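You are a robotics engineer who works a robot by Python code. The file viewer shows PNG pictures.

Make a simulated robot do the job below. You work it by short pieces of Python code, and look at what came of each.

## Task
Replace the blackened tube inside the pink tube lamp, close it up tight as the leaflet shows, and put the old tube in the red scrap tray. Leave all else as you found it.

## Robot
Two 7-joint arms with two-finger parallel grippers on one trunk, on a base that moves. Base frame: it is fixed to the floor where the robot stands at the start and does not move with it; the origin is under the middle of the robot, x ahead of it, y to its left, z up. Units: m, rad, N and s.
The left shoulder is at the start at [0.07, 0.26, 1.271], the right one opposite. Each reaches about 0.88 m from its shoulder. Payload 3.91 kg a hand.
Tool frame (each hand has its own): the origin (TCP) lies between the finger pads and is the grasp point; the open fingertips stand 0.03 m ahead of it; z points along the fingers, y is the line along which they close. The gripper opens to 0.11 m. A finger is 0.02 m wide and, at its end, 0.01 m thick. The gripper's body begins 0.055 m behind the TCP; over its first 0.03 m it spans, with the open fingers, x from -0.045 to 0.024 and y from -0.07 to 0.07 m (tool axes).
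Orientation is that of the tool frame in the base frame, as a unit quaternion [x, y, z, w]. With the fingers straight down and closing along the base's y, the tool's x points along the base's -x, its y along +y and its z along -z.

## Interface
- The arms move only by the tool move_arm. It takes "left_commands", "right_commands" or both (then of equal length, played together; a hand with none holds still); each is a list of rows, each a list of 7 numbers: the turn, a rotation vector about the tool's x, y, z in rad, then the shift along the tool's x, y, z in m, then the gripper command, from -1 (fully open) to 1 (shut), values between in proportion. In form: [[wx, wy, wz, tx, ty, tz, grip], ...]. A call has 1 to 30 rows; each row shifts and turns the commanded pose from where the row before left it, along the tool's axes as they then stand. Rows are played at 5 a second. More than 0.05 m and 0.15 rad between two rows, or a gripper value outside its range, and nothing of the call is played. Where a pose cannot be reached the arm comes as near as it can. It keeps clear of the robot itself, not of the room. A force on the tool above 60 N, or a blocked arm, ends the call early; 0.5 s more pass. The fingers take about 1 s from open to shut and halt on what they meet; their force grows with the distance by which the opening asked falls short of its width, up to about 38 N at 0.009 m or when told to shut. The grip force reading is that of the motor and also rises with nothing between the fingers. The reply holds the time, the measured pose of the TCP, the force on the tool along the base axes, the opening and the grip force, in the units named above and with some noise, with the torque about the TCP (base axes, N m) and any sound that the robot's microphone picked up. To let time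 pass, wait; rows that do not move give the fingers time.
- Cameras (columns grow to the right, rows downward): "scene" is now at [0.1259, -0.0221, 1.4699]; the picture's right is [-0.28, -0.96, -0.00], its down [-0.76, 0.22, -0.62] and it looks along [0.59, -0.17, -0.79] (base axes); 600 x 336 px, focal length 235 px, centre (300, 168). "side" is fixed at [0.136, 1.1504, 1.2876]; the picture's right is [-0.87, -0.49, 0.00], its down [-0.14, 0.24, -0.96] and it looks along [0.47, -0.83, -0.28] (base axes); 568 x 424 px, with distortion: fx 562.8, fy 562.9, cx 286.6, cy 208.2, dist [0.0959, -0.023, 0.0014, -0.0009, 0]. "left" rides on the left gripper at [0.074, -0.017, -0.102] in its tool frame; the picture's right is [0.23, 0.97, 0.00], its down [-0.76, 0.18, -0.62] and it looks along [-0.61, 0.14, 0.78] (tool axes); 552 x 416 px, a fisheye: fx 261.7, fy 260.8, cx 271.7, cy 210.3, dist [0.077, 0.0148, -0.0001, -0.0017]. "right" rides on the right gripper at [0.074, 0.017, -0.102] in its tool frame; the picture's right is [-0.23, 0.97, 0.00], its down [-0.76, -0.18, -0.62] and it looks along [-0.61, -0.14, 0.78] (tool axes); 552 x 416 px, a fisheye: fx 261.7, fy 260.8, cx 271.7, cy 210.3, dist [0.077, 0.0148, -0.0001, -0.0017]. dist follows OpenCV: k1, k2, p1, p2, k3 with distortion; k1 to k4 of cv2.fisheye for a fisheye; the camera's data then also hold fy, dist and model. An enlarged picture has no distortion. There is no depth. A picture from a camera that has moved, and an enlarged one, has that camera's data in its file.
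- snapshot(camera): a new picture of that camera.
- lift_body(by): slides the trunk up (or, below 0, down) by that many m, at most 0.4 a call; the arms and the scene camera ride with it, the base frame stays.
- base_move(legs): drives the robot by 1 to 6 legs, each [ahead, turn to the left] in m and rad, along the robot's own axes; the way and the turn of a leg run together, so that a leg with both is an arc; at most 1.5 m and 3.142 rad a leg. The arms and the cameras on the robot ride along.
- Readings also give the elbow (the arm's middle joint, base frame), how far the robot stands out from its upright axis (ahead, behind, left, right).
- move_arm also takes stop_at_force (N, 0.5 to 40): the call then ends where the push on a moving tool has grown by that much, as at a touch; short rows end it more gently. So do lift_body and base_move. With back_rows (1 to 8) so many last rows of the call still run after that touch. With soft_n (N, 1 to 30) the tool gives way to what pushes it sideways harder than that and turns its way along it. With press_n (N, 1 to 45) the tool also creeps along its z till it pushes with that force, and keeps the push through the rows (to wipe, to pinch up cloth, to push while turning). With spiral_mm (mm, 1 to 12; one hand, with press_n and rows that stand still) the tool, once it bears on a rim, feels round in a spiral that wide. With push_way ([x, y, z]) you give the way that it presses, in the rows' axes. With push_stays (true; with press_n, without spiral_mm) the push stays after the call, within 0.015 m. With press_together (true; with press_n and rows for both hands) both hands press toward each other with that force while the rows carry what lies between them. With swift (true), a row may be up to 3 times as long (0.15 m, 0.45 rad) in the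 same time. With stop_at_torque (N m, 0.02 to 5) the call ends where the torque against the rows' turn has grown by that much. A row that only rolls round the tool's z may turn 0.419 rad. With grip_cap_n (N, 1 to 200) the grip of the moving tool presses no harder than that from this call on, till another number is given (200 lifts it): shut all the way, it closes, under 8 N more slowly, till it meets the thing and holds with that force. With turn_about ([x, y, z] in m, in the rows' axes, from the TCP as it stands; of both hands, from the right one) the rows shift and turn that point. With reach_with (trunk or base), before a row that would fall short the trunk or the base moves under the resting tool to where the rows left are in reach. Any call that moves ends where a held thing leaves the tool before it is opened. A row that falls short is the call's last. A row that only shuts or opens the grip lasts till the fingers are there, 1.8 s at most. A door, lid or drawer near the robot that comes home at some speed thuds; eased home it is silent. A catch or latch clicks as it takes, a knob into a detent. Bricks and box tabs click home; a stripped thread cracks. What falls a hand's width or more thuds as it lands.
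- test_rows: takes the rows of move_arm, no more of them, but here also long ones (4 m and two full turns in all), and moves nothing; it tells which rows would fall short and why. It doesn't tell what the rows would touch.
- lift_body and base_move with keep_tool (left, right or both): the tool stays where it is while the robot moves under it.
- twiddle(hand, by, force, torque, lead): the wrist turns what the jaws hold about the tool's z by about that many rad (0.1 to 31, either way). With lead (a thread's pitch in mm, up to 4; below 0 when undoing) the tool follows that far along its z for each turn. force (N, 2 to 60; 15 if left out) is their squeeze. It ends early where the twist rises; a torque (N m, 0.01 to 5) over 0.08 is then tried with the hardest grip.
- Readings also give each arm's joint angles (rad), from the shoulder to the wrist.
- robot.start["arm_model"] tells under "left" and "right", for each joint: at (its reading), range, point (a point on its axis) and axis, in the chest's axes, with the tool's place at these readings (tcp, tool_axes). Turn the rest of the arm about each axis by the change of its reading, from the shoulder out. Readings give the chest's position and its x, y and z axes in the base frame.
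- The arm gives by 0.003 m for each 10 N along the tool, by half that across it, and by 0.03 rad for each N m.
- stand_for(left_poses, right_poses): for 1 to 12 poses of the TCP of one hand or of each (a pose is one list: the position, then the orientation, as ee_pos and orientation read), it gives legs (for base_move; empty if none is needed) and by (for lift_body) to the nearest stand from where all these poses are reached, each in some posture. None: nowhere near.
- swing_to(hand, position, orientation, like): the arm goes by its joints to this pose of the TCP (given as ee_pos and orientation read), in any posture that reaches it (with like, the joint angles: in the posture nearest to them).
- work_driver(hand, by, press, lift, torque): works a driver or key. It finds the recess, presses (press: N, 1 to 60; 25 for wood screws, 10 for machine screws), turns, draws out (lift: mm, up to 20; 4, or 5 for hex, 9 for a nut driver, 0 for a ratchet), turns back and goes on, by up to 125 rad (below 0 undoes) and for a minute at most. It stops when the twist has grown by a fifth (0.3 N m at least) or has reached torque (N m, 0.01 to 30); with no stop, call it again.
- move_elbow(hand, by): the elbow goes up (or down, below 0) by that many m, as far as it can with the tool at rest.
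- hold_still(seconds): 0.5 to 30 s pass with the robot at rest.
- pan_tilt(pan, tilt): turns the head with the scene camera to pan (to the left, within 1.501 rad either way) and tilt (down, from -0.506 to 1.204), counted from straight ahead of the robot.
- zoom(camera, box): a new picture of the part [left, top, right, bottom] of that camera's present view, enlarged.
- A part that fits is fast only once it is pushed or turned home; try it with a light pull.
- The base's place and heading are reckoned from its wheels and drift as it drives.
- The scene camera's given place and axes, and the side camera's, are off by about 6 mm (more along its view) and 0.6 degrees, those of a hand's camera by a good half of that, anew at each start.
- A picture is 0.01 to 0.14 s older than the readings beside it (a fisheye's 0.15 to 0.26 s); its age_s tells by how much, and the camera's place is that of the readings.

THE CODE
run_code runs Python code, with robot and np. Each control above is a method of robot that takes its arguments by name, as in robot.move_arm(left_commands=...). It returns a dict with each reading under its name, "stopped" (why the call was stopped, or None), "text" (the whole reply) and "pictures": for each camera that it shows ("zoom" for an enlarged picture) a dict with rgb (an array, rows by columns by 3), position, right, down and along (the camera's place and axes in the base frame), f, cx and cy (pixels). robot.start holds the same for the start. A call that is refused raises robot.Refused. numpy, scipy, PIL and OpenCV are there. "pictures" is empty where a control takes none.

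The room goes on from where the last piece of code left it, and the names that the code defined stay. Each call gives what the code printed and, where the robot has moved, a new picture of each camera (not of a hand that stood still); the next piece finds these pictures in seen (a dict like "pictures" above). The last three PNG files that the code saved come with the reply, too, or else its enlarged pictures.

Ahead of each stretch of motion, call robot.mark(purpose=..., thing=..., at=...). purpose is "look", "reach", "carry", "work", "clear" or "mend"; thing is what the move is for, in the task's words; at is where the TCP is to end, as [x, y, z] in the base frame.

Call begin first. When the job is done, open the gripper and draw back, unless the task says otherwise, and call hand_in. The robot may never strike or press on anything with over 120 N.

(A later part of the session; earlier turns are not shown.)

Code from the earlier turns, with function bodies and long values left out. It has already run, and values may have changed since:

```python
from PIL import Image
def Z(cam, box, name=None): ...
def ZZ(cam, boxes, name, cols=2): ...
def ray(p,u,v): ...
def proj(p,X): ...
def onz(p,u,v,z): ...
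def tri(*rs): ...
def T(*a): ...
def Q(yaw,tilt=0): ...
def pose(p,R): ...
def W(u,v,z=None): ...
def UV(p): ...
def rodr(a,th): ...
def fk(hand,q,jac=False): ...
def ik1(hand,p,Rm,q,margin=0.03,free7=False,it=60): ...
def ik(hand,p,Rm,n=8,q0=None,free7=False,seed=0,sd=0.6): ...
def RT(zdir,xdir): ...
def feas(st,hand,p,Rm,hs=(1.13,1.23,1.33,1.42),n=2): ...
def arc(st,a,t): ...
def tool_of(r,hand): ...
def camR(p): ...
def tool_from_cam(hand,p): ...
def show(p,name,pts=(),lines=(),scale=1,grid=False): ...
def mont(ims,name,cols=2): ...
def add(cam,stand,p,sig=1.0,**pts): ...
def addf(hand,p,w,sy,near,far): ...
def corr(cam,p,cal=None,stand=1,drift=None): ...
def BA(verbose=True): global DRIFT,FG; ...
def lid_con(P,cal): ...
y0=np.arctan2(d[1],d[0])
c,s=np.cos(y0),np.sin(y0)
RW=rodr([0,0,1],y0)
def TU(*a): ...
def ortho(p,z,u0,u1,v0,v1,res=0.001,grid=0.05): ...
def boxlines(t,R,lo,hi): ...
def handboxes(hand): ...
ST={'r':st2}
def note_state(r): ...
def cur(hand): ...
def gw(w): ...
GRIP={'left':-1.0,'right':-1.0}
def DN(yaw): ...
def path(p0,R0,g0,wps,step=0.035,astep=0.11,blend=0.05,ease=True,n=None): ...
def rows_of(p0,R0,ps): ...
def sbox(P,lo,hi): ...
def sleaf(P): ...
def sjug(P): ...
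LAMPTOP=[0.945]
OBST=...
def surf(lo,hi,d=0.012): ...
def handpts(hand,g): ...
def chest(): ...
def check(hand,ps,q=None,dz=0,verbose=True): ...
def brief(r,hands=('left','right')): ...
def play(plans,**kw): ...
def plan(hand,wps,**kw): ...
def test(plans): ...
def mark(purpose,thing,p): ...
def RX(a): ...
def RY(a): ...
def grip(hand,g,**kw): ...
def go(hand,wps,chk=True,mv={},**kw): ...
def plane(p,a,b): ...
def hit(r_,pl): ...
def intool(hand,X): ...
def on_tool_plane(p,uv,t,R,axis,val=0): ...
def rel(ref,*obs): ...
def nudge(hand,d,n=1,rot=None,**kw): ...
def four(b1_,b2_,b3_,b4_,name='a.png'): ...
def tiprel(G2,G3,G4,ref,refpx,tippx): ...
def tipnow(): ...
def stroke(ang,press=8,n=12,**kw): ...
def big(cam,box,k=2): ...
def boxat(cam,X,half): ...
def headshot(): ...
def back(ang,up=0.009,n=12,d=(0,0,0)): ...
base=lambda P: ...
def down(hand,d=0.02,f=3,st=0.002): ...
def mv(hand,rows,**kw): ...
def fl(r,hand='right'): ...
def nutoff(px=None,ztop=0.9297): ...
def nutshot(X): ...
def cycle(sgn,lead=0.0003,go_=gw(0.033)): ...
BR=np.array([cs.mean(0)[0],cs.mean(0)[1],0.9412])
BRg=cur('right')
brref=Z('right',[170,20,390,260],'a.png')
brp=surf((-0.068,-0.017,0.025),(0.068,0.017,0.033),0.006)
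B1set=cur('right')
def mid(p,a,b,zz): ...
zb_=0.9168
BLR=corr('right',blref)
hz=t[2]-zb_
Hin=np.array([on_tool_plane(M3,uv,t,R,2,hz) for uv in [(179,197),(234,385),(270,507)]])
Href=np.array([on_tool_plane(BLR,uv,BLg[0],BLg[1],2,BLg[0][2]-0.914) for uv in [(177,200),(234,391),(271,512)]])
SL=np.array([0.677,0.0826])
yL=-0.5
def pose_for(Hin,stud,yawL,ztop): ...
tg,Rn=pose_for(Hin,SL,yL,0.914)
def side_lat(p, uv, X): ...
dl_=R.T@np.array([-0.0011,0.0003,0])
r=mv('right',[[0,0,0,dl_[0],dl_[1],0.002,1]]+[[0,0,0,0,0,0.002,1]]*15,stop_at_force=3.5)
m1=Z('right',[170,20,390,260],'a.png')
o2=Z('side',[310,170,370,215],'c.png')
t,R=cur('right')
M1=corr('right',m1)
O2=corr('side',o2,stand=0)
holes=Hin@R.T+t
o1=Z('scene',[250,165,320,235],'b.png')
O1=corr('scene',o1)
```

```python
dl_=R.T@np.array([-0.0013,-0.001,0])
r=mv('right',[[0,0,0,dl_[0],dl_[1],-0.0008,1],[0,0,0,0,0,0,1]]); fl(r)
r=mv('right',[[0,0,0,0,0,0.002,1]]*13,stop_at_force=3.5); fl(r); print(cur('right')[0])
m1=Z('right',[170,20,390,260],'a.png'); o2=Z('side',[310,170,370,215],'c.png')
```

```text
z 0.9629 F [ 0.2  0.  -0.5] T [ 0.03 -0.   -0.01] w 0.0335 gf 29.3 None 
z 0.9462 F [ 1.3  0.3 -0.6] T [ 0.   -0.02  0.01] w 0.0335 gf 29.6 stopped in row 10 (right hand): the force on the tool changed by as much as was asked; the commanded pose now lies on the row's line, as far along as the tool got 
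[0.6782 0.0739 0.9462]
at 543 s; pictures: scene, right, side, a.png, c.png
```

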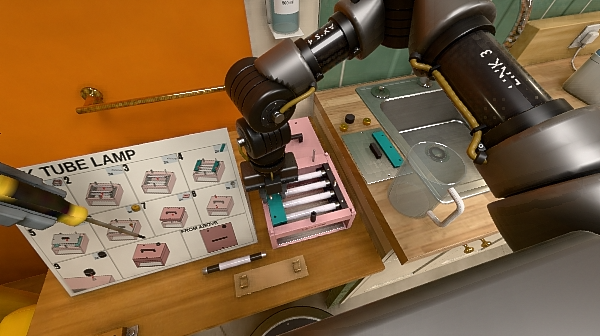

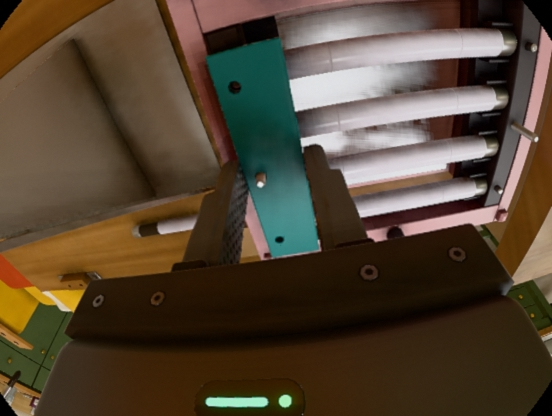

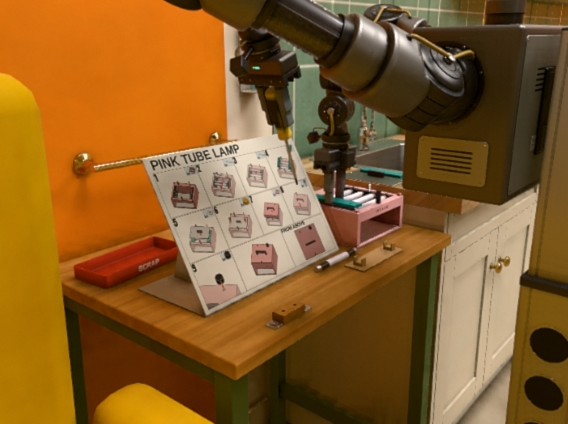

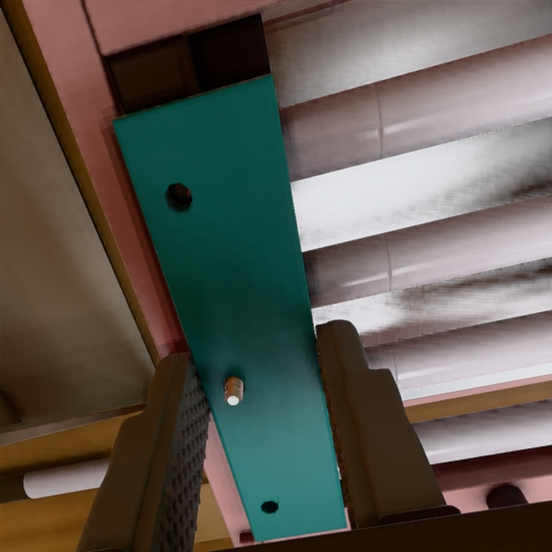

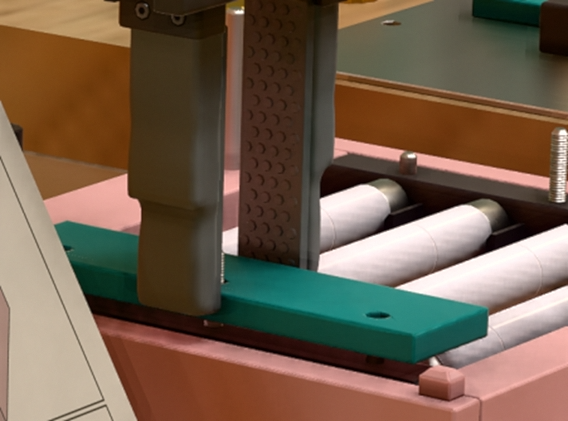

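```python
m2=Z('right',[212,65,260,113]); m4=Z('right',[238,155,286,203]); o1=Z('scene',[258,190,298,230])
br=lambda p:Image.fromarray((np.clip(p['rgb']/255.,0,1)**0.6*255).astype(np.uint8))
mont([br(m2),br(m4),br(o1)],'a.png',3)
t,R=cur('right'); M1=corr('right',m1); O2=corr('side',o2,stand=0)
print('corner now',UV(onz(M1,101,56,0.906)),'ref',UV(onz(BLR,97,63,0.906)),'ring now',UV(onz(M1,381,121,0.903)),'ref',UV(onz(BLR,385,128,0.903)))
holes=Hin@R.T+t; print(holes,'stud',UV(onz(M1,233,400,0.927)))
print('side: front hole',side_lat(O2,(378,315),holes[2]),'front pin',side_lat(O2,(374,340),(0.627,0.083,0.911)))
```

```text
corner now [0.7538 0.0912 0.906 ] ref [0.753  0.0919 0.906 ] ring now [0.7277 0.0334 0.903 ] ref [0.7271 0.0344 0.903 ]
[[0.7258 0.0815 0.9182]
 [0.6755 0.0821 0.9182]
 [0.6254 0.0825 0.9183]] stud [0.6761 0.0818 0.927 ]
side: front hole (-0.0014, array([-0.84, -0.54,  0.  ])) front pin (-0.0006, array([-0.84, -0.54,  0.  ]))
at 543 s; pictures: a.png
```

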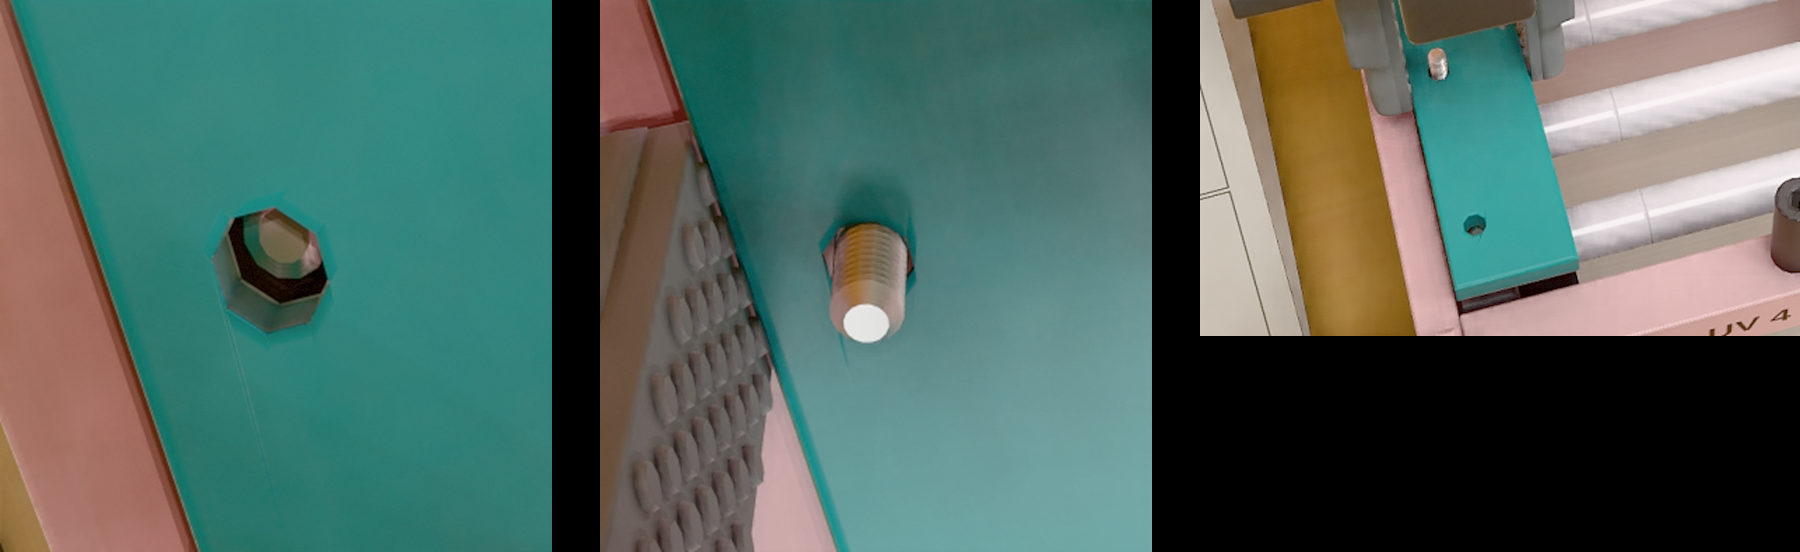

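```python
dl_=R.T@np.array([0.0007,-0.0001,0])
r=mv('right',[[0,0,0,dl_[0],dl_[1],0,1]]+[[0,0,0,0,0,0,1]]*6,press_n=5); fl(r); print(cur('right')[0])
m1=Z('right',[170,20,390,260],'a.png'); o2=Z('side',[310,170,370,215],'c.png')
```

```text
z 0.9418 F [0.5 0.2 2.2] T [-0.03 -0.06 -0.01] w 0.0335 gf 29.3 None 
[0.6784 0.0731 0.9418]
at 545 s; pictures: scene, right, side, a.png, c.png
```

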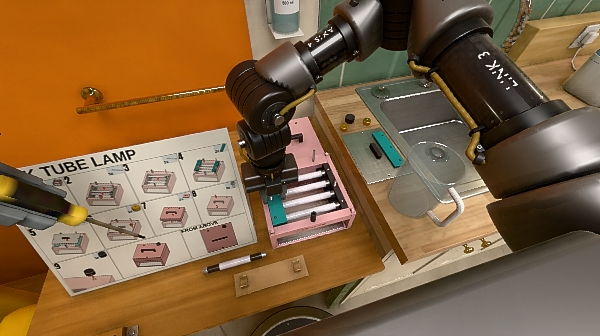

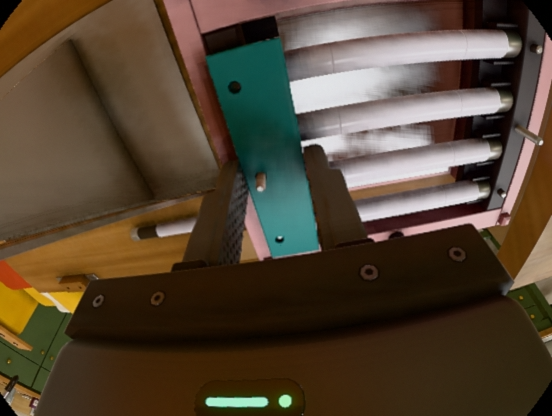

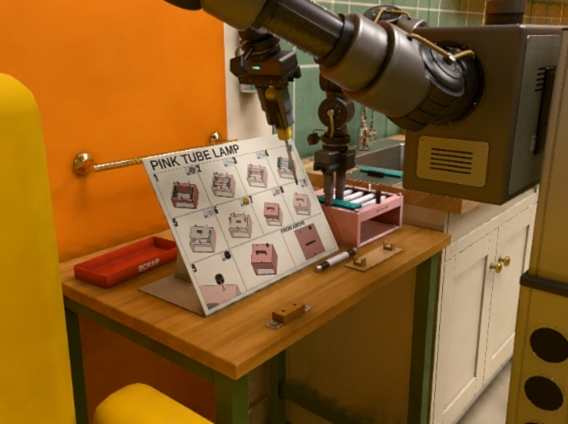

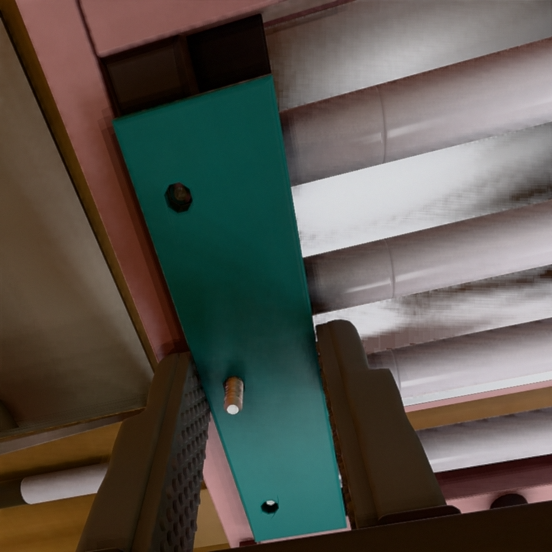

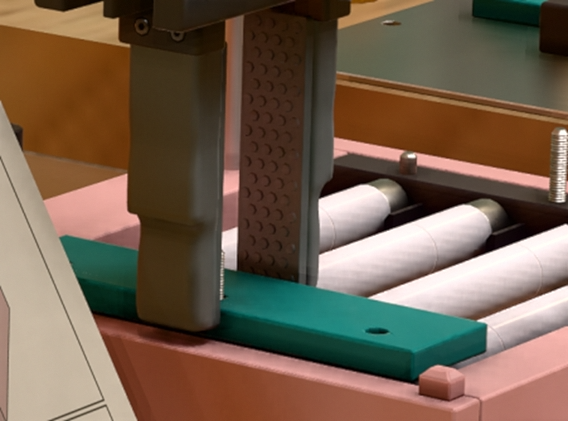

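```python
r=mv('right',[[0,0,0,0,0,0,1]]*4,press_n=6); fl(r)
t,R=cur('right'); mark('clear','left teal bar',t+[0,0,0.05])
r=mv('right',[[0,0,0,0,0,0,gw(0.043)]]); fl(r)
m3=Z('right',[170,20,390,260],'b.png')
b=B1set[0]; mark('reach','right teal bar',b)
go('right',[(t+[0,0,0.03],None,None,0.005),(t+[0.002,-0.012,0.075],None,None,0.025),((0.745,-0.17,1.015),DN(180),gw(0.041),0.05),(b+[0,0.004,0.065],DN(180),None,0.02),(b+[0,0,0.028],DN(180))])
m1=Z('right',[170,20,390,260],'a.png'); o2=Z('side',[315,160,405,220],'c.png')
```

```text
z 0.9418 F [-0.3 -0.3  5.6] T [-0.06 -0.05 -0.03] w 0.0335 gf 29.1 None 
z 0.9413 F [ 0.  -0.5  0.2] T [-0.    0.01  0.  ] w 0.0434 gf 0.0 None 
right 15 rows; ik fails [] q end [ 2.02  0.86 -2.25  1.86 -1.17  0.18 -0.63] elbow [ 0.572 -0.413  1.318] near {('leaf', 'body'): (0.018, 0), ('lamp', 'finger'): (0.016, 0), ('plate', 'finger'): (0.014, 14)}
t 551.1 stopped None chest z 1.2219
  right [ 0.7469 -0.2759  0.9713] F [ 0.2  0.3 -0.2] T [ 0.02  0.07 -0.01] w 0.0412 gf 0.0 q [2.002, 0.869, -2.218, 1.868, -1.196, 0.171, -0.621]
  > right joints allow a turn about the tool's z of: [3.665, -2.443]
  now [ 0.7486 -0.2761  0.9694] z [ 0.0037  0.0007 -1.    ] x [ 1.     -0.0059  0.0037]
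at 551 s; pictures: scene, right, side, b.png, a.png, c.png
```

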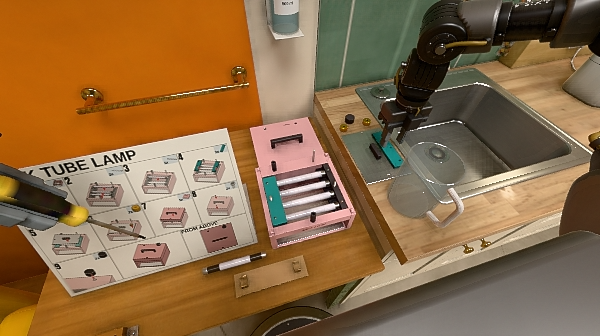

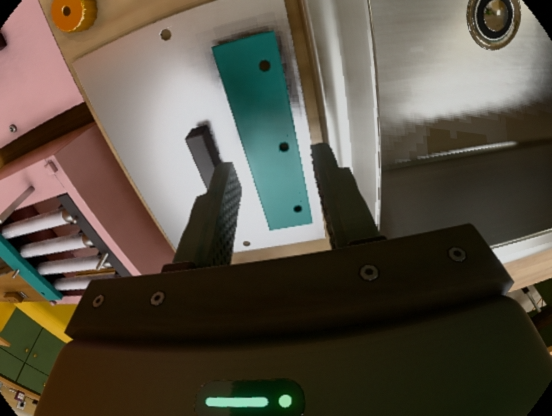

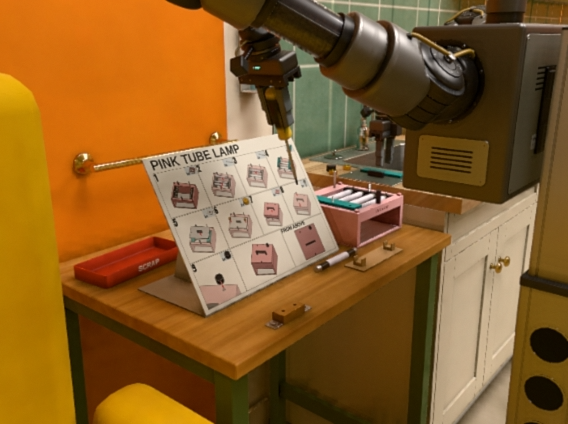

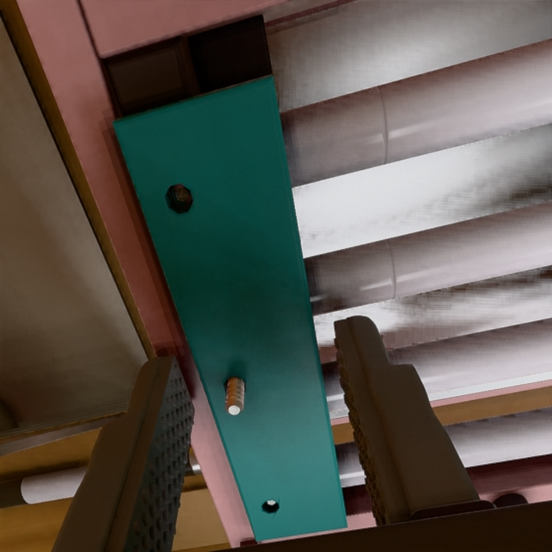

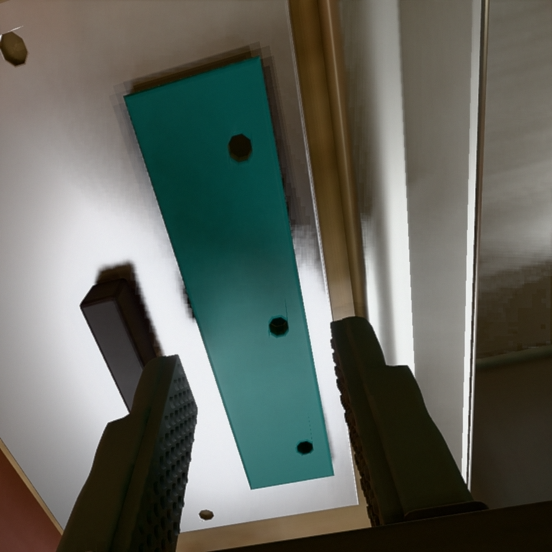

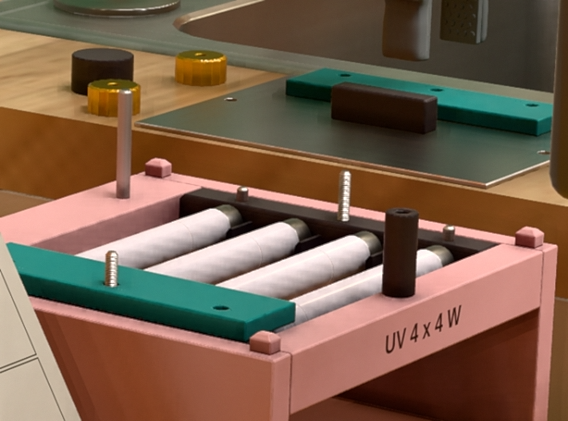

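```python
M1=corr('right',m1)
cs=np.array([UV(onz(M1,*uv,zb_)) for uv in [(124,96),(260,58),(251,489),(334,475)]]); print(cs,cs.mean(0))
dd=(cs[0]+cs[1]-cs[2]-cs[3]); yb=np.degrees(np.arctan2(dd[1],dd[0])); print(yb)
b=np.array([cs.mean(0)[0],cs.mean(0)[1],0.942])
go('right',[(b,DN(180+yb),gw(0.041))],step=0.01)
r=mv('right',[[0,0,0,0,0,0,1]],grip_cap_n=30); fl(r); print(cur('right'))
m3=Z('right',[170,20,390,260],'a.png'); Image.fromarray(brref['rgb']).save('b.png'); o1=Z('scene',[295,155,365,225],'c.png')
```

```text
[[ 0.8166 -0.2578  0.9168]
 [ 0.8161 -0.2916  0.9168]
 [ 0.6838 -0.2577  0.9168]
 [ 0.6837 -0.2912  0.9168]] [ 0.75   -0.2746  0.9168]
-0.12578555644347222
right 5 rows; ik fails [] q end [ 1.94  0.86 -2.23  1.84 -1.15  0.13 -0.64] elbow [ 0.581 -0.412  1.299] near {('counter', 'finger'): (0.004, 4), ('plate', 'finger'): (-0.005, 4)}
t 552.8 stopped None chest z 1.2207
  right [ 0.7463 -0.2726  0.9419] F [ 1.3 -0.9  1.1] T [-0.01  0.03 -0.01] w 0.0412 gf 0.1 q [1.923, 0.871, -2.192, 1.857, -1.176, 0.119, -0.632]
  > right joints allow a turn about the tool's z of: [3.665, -2.443]
  now [ 0.7468 -0.2738  0.9399] z [ 0.0022 -0.0021 -1.    ] x [1.     0.003  0.0022]
z 0.942 F [ 0.5 -0.   2.8] T [-0.04 -0.01 -0.02] w 0.0335 gf 28.1 None 
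(array([ 0.745 , -0.2739,  0.942 ]), array([[ 1.    ,  0.0024,  0.0017],
       [ 0.0024, -1.    ,  0.0023],
       [ 0.0017, -0.0023, -1.    ]]))
at 554 s; pictures: scene, right, side, a.png, b.png, c.png
```

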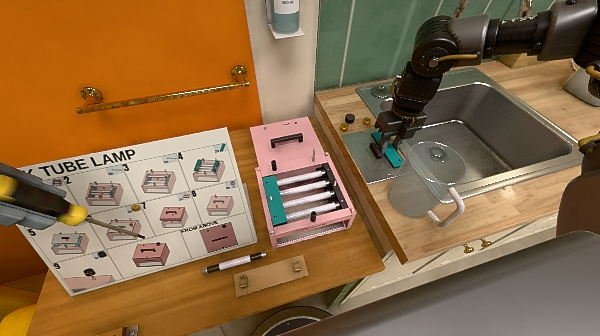

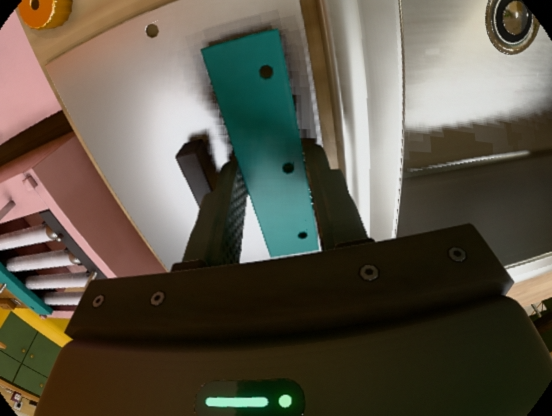

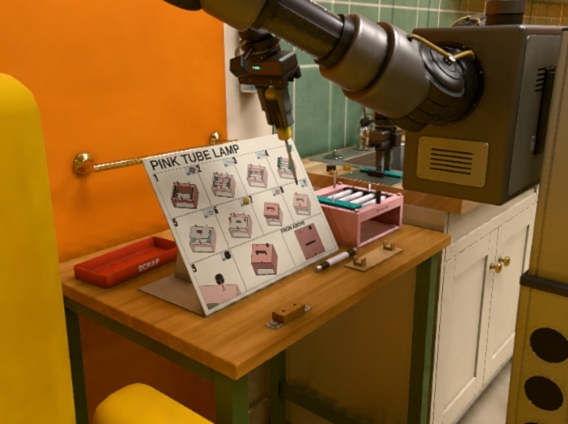

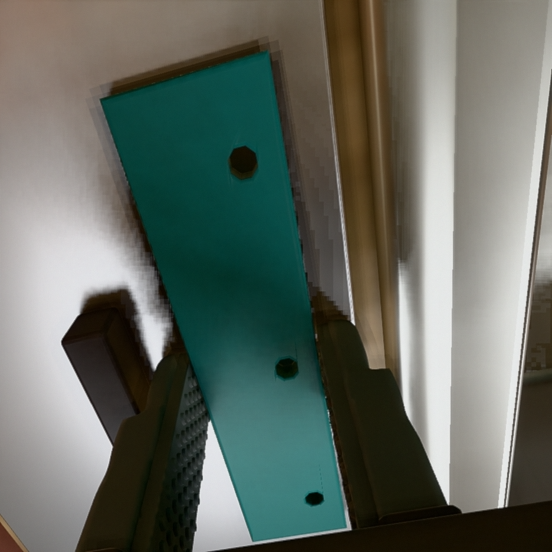

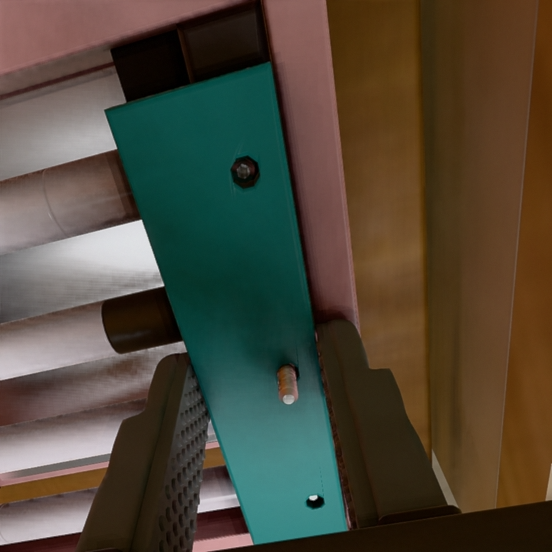

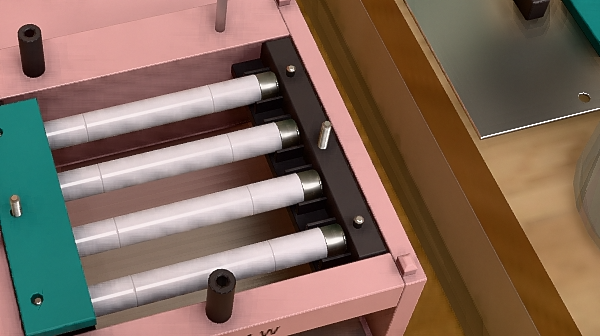

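```python
import inspect
print(OBST, LAMPTOP, GRIP)
print(cur('right'),cur('left'))
```

```text
{'table': <function <lambda> at 0x7f4444ca53a0>, 'counter': <function <lambda> at 0x7f44451dbb00>, 'jug': <function sjug at 0x7f4444c58ae0>, 'leaf': <function sleaf at 0x7f4444c58a40>, 'rib': <function <lambda> at 0x7f4444c58cc0>, 'lamp': <function <lambda> at 0x7f4444c58d60>, 'wall': <function <lambda> at 0x7f4444c19a80>, 'posts': <function <lambda> at 0x7f4444cd1bc0>, 'lid': <function <lambda> at 0x7f4444cd1c60>, 'plate': <function <lambda> at 0x7f4444ca4540>, 'cradle': <function <lambda> at 0x7f4444ca4180>} [0.907] {'left': 1.0, 'right': 1.0}
(array([ 0.745 , -0.2739,  0.942 ]), array([[ 1.    ,  0.0024,  0.0017],
       [ 0.0024, -1.    ,  0.0023],
       [ 0.0017, -0.0023, -1.    ]])) (array([0.6033, 0.3705, 1.169 ]), array([[ 0.0089,  0.9999, -0.0084],
       [ 0.9382, -0.0112, -0.3459],
       [-0.346 , -0.0048, -0.9382]]))
at 554 s; pictures: none, as the robot has not moved
```

```python
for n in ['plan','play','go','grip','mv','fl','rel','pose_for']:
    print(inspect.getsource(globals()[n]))
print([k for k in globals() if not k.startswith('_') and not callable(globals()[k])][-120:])
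s=robot.snapshot(camera='scene')['pictures']['scene']; s2=robot.snapshot(camera='side')['pictures']['side']; s3=robot.snapshot(camera='right')['pictures']['right']
mont([Image.fromarray(x['rgb']) for x in (s,s2,s3,m3)],'a.png')
Z('scene',[230,90,390,230],'b.png')
```

```text
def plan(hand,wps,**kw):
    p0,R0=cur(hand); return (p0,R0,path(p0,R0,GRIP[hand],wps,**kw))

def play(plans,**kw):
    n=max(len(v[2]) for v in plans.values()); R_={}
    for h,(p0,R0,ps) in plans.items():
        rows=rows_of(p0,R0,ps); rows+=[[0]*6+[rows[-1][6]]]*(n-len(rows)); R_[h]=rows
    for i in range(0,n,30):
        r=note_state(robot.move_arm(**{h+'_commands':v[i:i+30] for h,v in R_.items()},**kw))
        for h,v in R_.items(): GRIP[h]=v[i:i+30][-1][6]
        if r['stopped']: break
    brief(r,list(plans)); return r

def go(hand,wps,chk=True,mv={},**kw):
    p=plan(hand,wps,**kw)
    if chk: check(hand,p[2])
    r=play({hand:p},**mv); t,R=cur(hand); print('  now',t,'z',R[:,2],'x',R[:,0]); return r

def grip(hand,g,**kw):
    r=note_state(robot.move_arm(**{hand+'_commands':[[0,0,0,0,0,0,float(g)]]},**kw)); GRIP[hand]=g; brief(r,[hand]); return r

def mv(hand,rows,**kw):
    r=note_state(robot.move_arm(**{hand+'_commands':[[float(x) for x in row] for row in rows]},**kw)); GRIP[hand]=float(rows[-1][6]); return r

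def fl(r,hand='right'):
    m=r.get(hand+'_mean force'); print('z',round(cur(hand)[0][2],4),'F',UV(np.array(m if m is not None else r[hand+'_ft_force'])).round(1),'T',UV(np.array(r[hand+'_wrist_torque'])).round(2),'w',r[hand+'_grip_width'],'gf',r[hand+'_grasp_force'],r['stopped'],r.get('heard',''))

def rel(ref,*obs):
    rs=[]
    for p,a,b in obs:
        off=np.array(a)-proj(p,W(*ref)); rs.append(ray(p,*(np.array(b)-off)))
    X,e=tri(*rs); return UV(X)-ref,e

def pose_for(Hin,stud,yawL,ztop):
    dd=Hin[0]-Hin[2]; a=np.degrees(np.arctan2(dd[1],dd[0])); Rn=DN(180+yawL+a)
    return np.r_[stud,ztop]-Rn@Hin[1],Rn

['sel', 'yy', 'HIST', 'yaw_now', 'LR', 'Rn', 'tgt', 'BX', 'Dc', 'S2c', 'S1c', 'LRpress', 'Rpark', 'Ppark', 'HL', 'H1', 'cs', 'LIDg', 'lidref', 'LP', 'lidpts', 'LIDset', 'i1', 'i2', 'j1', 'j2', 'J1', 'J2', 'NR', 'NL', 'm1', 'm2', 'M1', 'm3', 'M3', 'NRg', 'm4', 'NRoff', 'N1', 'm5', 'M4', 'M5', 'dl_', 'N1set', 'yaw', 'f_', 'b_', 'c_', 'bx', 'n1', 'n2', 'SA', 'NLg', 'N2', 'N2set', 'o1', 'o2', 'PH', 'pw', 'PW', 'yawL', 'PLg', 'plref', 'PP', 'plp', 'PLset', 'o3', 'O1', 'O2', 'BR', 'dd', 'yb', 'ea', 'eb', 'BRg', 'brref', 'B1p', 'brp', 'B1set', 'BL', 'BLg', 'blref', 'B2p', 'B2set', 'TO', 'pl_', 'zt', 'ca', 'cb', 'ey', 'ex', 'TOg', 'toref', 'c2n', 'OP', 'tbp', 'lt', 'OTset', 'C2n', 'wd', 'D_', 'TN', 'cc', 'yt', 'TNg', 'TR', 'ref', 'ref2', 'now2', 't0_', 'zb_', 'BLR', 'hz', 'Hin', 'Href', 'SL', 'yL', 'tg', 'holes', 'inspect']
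at 554 s; pictures: a.png, b.png
```

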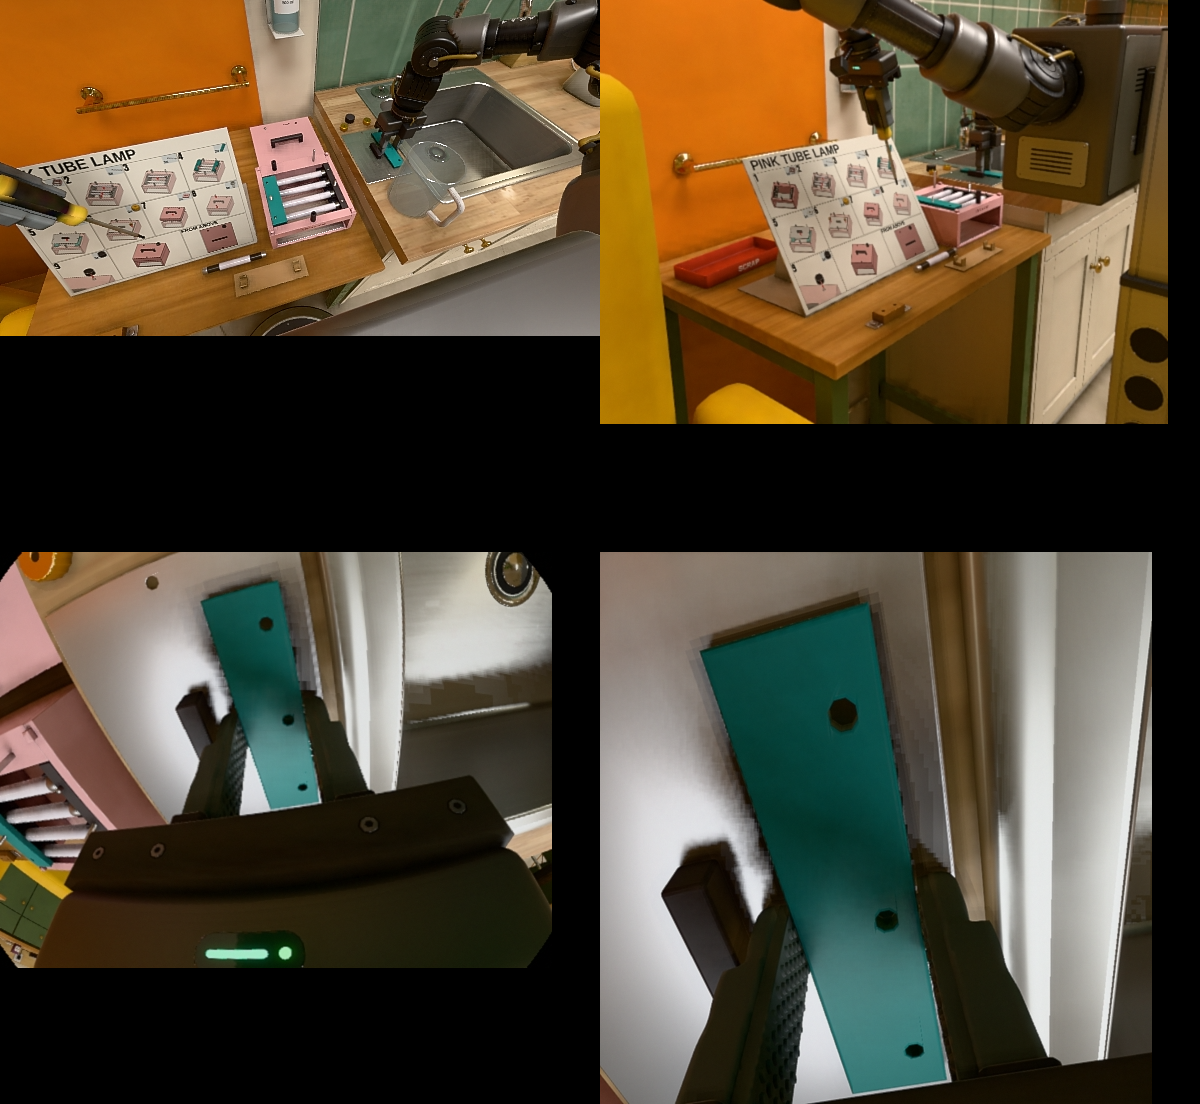

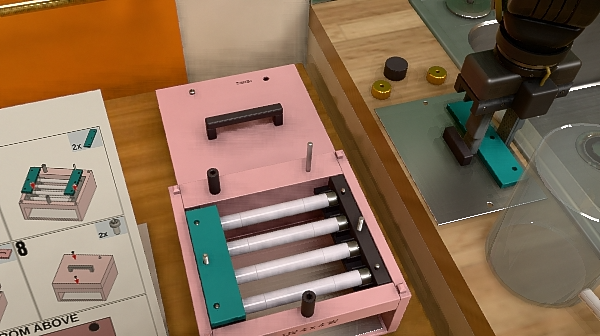

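```python
print('Hin',Hin,'Href',Href,'SL',SL,'yL',yL,'tg',tg,'hz',hz)
print(type(brref), brref.keys() if isinstance(brref,dict) else len(brref)); print('BRg',BRg); print('BR',BR)
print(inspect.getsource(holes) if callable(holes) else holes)
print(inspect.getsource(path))
print('brp',np.array(brp).min(0),np.array(brp).max(0))
print('ST',ST['r']['right_joint angles'],ST['r']['left_joint angles'])
```

```text
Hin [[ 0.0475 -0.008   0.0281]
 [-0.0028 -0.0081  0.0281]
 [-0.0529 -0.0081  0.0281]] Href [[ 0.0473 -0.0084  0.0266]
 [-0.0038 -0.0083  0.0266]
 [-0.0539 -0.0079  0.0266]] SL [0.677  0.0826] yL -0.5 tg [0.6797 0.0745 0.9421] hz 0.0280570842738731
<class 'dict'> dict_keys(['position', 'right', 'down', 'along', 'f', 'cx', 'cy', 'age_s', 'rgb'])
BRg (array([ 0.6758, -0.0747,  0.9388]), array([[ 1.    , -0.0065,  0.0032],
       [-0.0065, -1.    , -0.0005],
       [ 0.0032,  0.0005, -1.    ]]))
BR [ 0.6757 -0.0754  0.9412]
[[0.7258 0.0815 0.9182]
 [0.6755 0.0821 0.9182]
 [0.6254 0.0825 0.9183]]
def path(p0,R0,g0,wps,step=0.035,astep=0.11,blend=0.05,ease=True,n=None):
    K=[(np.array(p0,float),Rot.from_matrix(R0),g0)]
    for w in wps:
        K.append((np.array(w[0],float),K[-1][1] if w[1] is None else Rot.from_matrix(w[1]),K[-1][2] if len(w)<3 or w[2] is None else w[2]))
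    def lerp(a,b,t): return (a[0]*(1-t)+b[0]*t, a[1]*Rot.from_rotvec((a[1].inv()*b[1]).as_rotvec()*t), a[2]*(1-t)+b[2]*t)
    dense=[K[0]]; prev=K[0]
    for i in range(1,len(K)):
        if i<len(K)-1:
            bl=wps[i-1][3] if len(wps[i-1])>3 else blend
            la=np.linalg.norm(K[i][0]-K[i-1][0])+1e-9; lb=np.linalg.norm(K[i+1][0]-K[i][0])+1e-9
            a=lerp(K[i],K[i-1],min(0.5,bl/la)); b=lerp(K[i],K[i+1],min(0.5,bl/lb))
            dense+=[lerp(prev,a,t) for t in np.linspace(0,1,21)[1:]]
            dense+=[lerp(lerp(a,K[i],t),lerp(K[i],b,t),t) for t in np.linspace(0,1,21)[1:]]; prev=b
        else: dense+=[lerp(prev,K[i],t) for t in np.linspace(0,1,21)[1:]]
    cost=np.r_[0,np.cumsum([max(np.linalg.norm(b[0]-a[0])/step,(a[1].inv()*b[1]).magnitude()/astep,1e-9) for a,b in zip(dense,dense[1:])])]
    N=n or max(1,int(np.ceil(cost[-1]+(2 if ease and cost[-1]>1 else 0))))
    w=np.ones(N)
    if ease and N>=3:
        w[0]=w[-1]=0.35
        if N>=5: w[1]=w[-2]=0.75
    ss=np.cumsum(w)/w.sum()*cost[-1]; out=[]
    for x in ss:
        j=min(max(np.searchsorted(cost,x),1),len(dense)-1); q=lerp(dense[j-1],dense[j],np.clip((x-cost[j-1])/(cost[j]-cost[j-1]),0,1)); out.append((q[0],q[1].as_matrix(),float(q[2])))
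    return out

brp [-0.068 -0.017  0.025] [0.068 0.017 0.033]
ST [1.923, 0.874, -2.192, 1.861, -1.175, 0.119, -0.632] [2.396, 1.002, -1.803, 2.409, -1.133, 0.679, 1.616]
at 554 s; pictures: none, as the robot has not moved
```

```python
t,R=cur('right')
m3c=corr('right',Z('right',[170,20,390,260]))
hzR=0.0248
HinR=np.array([on_tool_plane(m3c,uv,t,R,2,hzR) for uv in [(243,162),(286,368),(314,498)]])
print('HinR',HinR)
# reference
try:
    HrefR=np.array([on_tool_plane(corr('right',brref) ,uv,BRg[0],BRg[1],2,0.9388-0.9155) for uv in [(245,171),(288,374),(315,501)]])
    print('HrefR',HrefR, 'world',BRg[0]+HrefR@BRg[1].T)
    HrefR2=np.array([on_tool_plane(brref ,uv,BRg[0],BRg[1],2,0.9388-0.9155) for uv in [(245,171),(288,374),(315,501)]])
    print('HrefR2',HrefR2, 'world',BRg[0]+HrefR2@BRg[1].T)
except Exception as e: print(e)
o1c=corr('scene',Z('scene',[295,155,365,225],'a.png'))
print('stud',UV(onz(o1c,326,124,0.927)),'pins',[UV(onz(o1c,*uv,0.913)) for uv in [(291,68),(358,220)]])
tgR,RnR=pose_for(HinR,np.array([0.675,-0.0837]),-0.5,0.9155-0.0012)
print(tgR,RnR)
Image.fromarray(m3c['rgb']).save('b.png')
```

```text
Traceback (most recent call last):
  File "code134", line 1, in <module>
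    t,R=cur('right')
        ~~~^^^^^^^^^
  File "code27", line 10, in cur
    p=robot.snapshot(camera=hand)['pictures'][hand]; t,R=tool_from_cam(hand,p); return UV(t),RW.T@R
                                                                                       ~~^^^
  File "code10", line 25, in UV
    def UV(p): return np.array([c*p[0]+s*p[1],-s*p[0]+c*p[1],p[2]])
                                       ~^~~~~
TypeError: unsupported operand type(s) for *: 'dict' and 'float'
at 554 s; pictures: none, as the robot has not moved
```

```python
s=float(np.sin(y0)); print(y0,c,s,RW)
import types
used=set()
def names(co):
    r=set(co.co_names)
    for k in co.co_consts:
        if isinstance(k,types.CodeType): r|=names(k)
    return r
for k_,v_ in list(globals().items()):
    if isinstance(v_,types.FunctionType): used|=names(v_.__code__)
for v_ in OBST.values(): used|=names(v_.__code__)
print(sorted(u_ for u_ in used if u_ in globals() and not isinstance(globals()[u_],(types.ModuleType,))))
print(cur('right'))
```

```text
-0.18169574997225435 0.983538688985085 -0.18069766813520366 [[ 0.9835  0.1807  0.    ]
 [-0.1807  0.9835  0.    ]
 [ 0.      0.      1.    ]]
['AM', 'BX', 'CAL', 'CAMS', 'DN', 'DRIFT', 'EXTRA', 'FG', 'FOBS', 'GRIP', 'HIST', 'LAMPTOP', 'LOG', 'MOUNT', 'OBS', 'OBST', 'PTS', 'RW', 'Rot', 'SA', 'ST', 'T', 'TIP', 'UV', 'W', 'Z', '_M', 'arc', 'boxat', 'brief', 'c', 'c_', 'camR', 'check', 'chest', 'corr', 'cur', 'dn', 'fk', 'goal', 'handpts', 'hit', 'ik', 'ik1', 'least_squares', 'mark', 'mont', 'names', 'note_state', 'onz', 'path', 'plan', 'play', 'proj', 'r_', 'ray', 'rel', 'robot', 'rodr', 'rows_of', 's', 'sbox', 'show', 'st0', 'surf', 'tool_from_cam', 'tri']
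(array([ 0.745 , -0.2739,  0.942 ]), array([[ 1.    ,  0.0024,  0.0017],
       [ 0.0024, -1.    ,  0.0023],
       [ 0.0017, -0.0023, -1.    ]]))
at 554 s; pictures: none, as the robot has not moved
```

```python
t,R=cur('right')
m3c=corr('right',Z('right',[170,20,390,260]))
hzR=0.0248
HinR=np.array([on_tool_plane(m3c,uv,t,R,2,hzR) for uv in [(243,162),(286,368),(314,498)]])
print('HinR',HinR)
try:
    HrefR=np.array([on_tool_plane(corr('right',brref) ,uv,BRg[0],BRg[1],2,0.9388-0.9155) for uv in [(245,171),(288,374),(315,501)]])
    print('HrefR',HrefR, 'world',BRg[0]+HrefR@BRg[1].T)
    HrefR2=np.array([on_tool_plane(brref ,uv,BRg[0],BRg[1],2,0.9388-0.9155) for uv in [(245,171),(288,374),(315,501)]])
    print('HrefR2',HrefR2, 'world',BRg[0]+HrefR2@BRg[1].T)
except Exception as e: print(e)
o1c=corr('scene',Z('scene',[295,155,365,225],'a.png'))
print('stud',UV(onz(o1c,326,124,0.927)),'pins',[UV(onz(o1c,*uv,0.913)) for uv in [(291,68),(358,220)]])
tgR,RnR=pose_for(HinR,np.array([0.675,-0.0837]),-0.5,0.9155-0.0012)
print(tgR,RnR)
Image.fromarray(m3c['rgb']).save('b.png')
```

```text
HinR [[ 0.0515  0.0079  0.0248]
 [ 0.0012  0.0076  0.0248]
 [-0.0488  0.0076  0.0248]]
HrefR [[ 0.05    0.008   0.0233]
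 [ 0.0001  0.0079  0.0233]
 [-0.0488  0.0079  0.0233]] world [[ 0.7258 -0.083   0.9156]
 [ 0.6759 -0.0826  0.9155]
 [ 0.6271 -0.0822  0.9153]]
HrefR2 [[ 0.0541  0.0102  0.0233]
 [ 0.0015  0.01    0.0233]
 [-0.0502  0.0097  0.0233]] world [[ 0.7299 -0.0853  0.9156]
 [ 0.6773 -0.0847  0.9155]
 [ 0.6257 -0.0841  0.9153]]
stud [ 0.6752 -0.0836  0.927 ] pins [array([ 0.7245, -0.084 ,  0.913 ]), array([ 0.6242, -0.0827,  0.913 ])]
[ 0.6739 -0.0761  0.9391] [[ 1.     -0.0062  0.    ]
 [-0.0062 -1.      0.    ]
 [ 0.      0.     -1.    ]]
at 554 s; pictures: a.png, b.png
```

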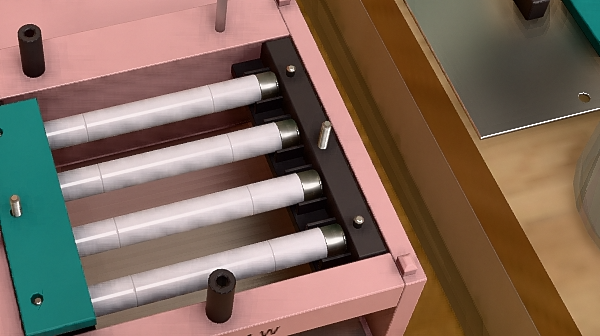

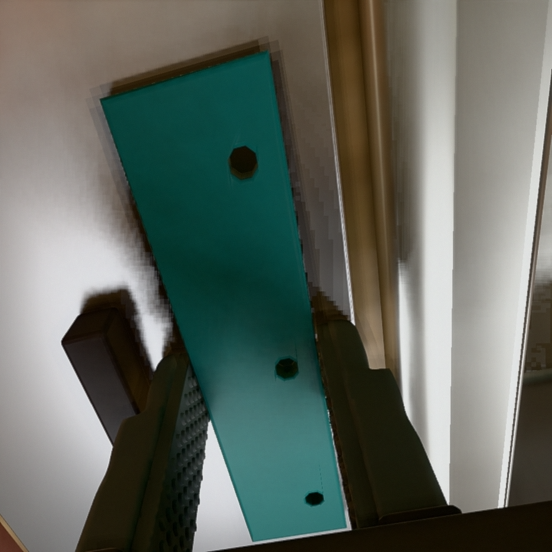

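```python
tgR,RnR=pose_for(HinR,np.array([0.6752,-0.0833]),-0.6,0.9143)
hov=np.r_[tgR[:2],0.9650]
wps=[((0.746,-0.272,0.995),None,None,0.03),((0.742,-0.15,1.005),None,None,0.05),((hov[0]+0.004,hov[1]-0.004,0.995),RnR,None,0.025),(hov,RnR)]
pl=plan('right',wps,step=0.03)
check('right',pl[2])
for on,of in OBST.items():
    dmin=min(of(np.array(brp)@R_.T+p_).min() for p_,R_,g_ in pl[2][2:])
    if dmin<0.03: print(on,round(dmin,3))
mark('carry','right teal bar',tgR)
r=play({'right':pl}); print(cur('right'))
h1=corr('right',Z('right',[170,20,390,260])); h2=corr('scene',Z('scene',[295,155,365,225])); h3=corr('side',Z('side',boxat('side',(0.675,-0.083,0.925),36)),stand=0)
mont([Image.fromarray(x['rgb']) for x in (h1,h2,h3)],'a.png')
```

```text
right 12 rows; ik fails [] q end [ 1.89  0.48 -2.    2.23 -1.18  0.06  0.13] elbow [ 0.66  -0.294  1.319] near {('counter', 'finger'): (0.014, 0), ('plate', 'finger'): (0.005, 0), ('lamp', 'finger'): (0.028, 11)}
lamp 0.025
posts 0.018
t 556.8 stopped None chest z 1.2229
  right [ 0.6736 -0.0763  0.966 ] F [-0.4  0.4  0.5] T [-0.01 -0.02  0.  ] w 0.0335 gf 28.3 q [1.888, 0.485, -1.995, 2.224, -1.187, 0.066, 0.129]
  > right joints allow a turn about the tool's z of: [2.793, -3.142]
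(array([ 0.674 , -0.0775,  0.9643]), array([[ 1.    , -0.008 , -0.0049],
       [-0.008 , -1.    ,  0.001 ],
       [-0.0049, -0.001 , -1.    ]]))
at 557 s; pictures: scene, right, side, a.png
```

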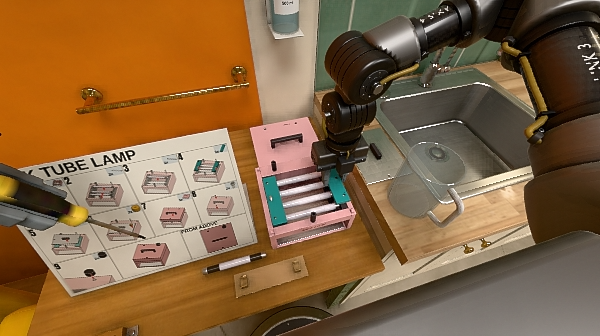

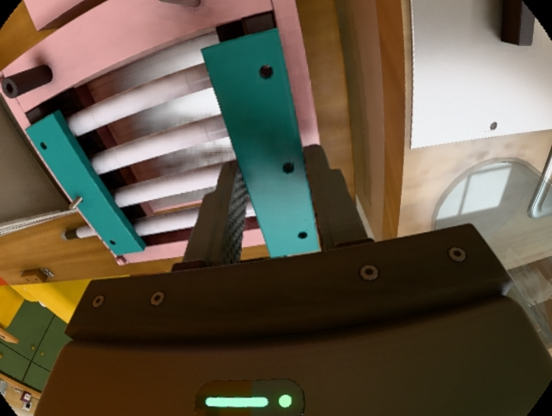

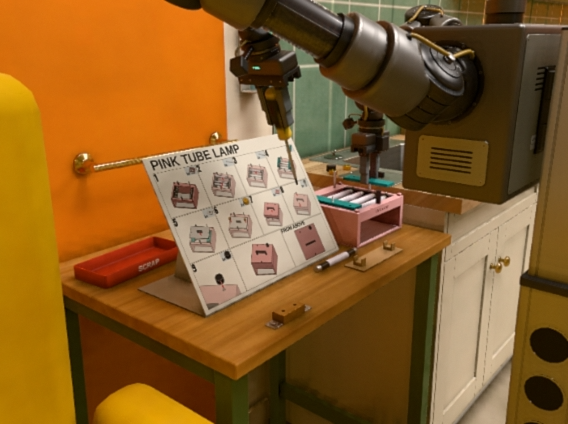

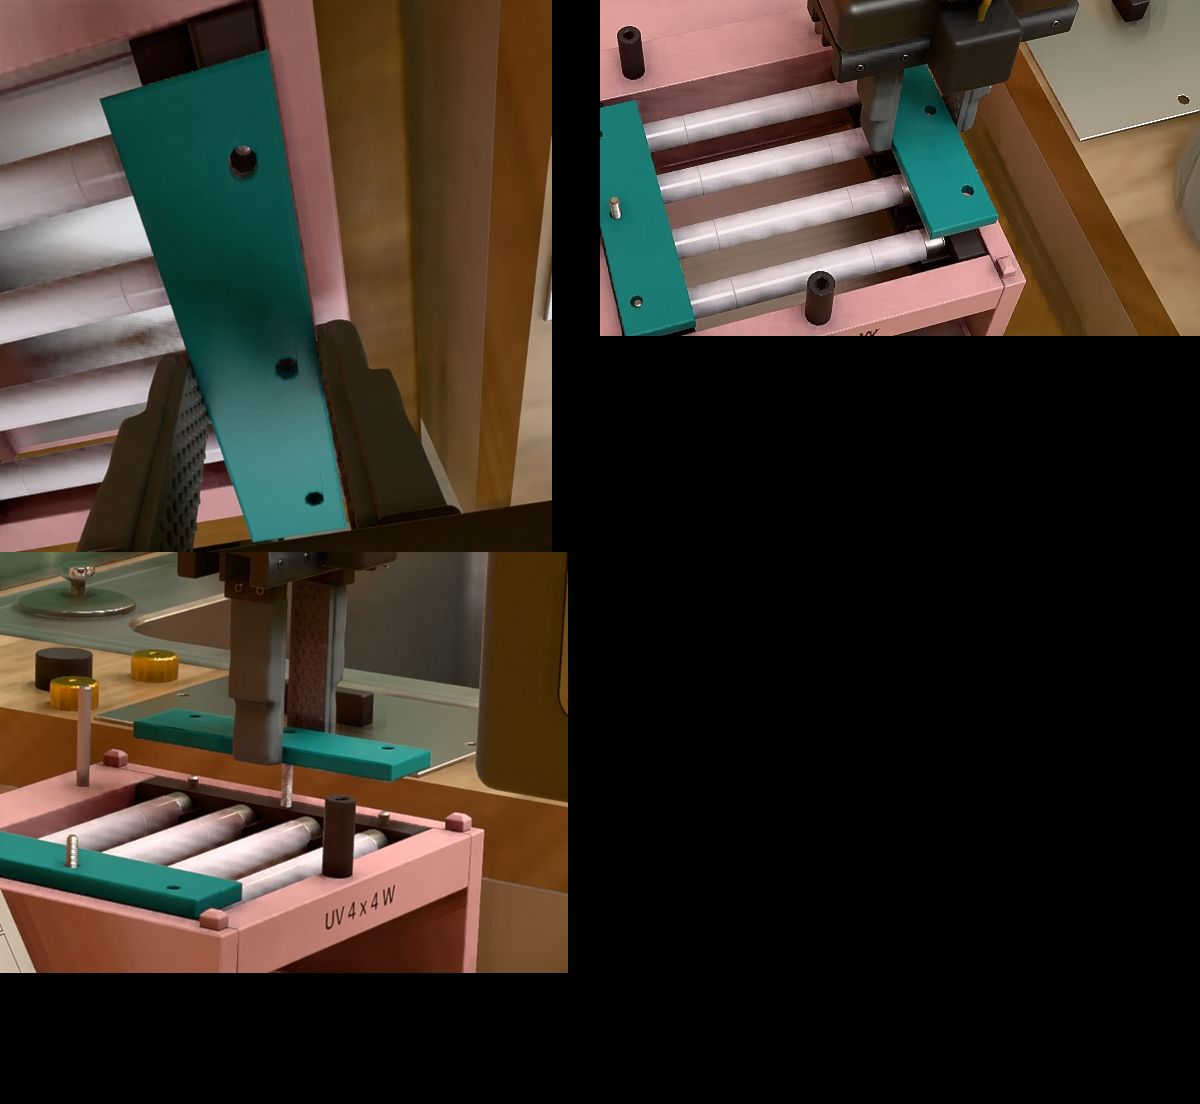

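```python
t,R=cur('right')
ztop=0.9655-hzR
print('side holes',[side_lat(h3,uv,(x_,-0.0835,ztop))[0] for uv,x_ in [((196,163),0.7252),((290,178),0.6752),((388,195),0.6252)]])
print('side pins',[side_lat(h3,uv,(x_,-0.0835,zz))[0] for uv,x_,zz in [((194,227),0.7252,0.911),((287,245),0.6752,0.912),((383,264),0.6252,0.911)]], side_lat(h3,(287,245),(0.6752,-0.0835,0.912))[1])
print('scene holes',[UV(onz(h2,*uv,ztop)) for uv in [(330,110),(367,190)]])
print('post now',UV(onz(h2,220,281,0.939)),'before',UV(onz(o1c,221,279,0.939)))
print('left stud now',UV(onz(h2,14,200,0.927)),'before',UV(onz(o1c,14,198,0.927)))
print('hand pin',UV(onz(h1,243,149,0.911)),'hole',UV(onz(h1,243,162,t[2]-hzR)))
Z('right',[255,55,280,85],'b.png')
Z('side',boxat('side',(0.675,-0.083,0.925),20),'c.png')
```

```text
side holes [0.0004, 0.0003, 0.0002]
side pins [0.0005, 0.0002, -0.0004] [-0.86 -0.51  0.  ]
scene holes [array([ 0.6755, -0.0848,  0.9407]), array([ 0.6259, -0.0845,  0.9407])]
post now [ 0.6003 -0.0005  0.939 ] before [ 0.6003 -0.0004  0.939 ]
left stud now [0.6766 0.082  0.927 ] before [0.6766 0.0823 0.927 ]
hand pin [ 0.724  -0.0847  0.911 ] hole [ 0.7253 -0.0858  0.9395]
at 557 s; pictures: b.png, c.png
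```

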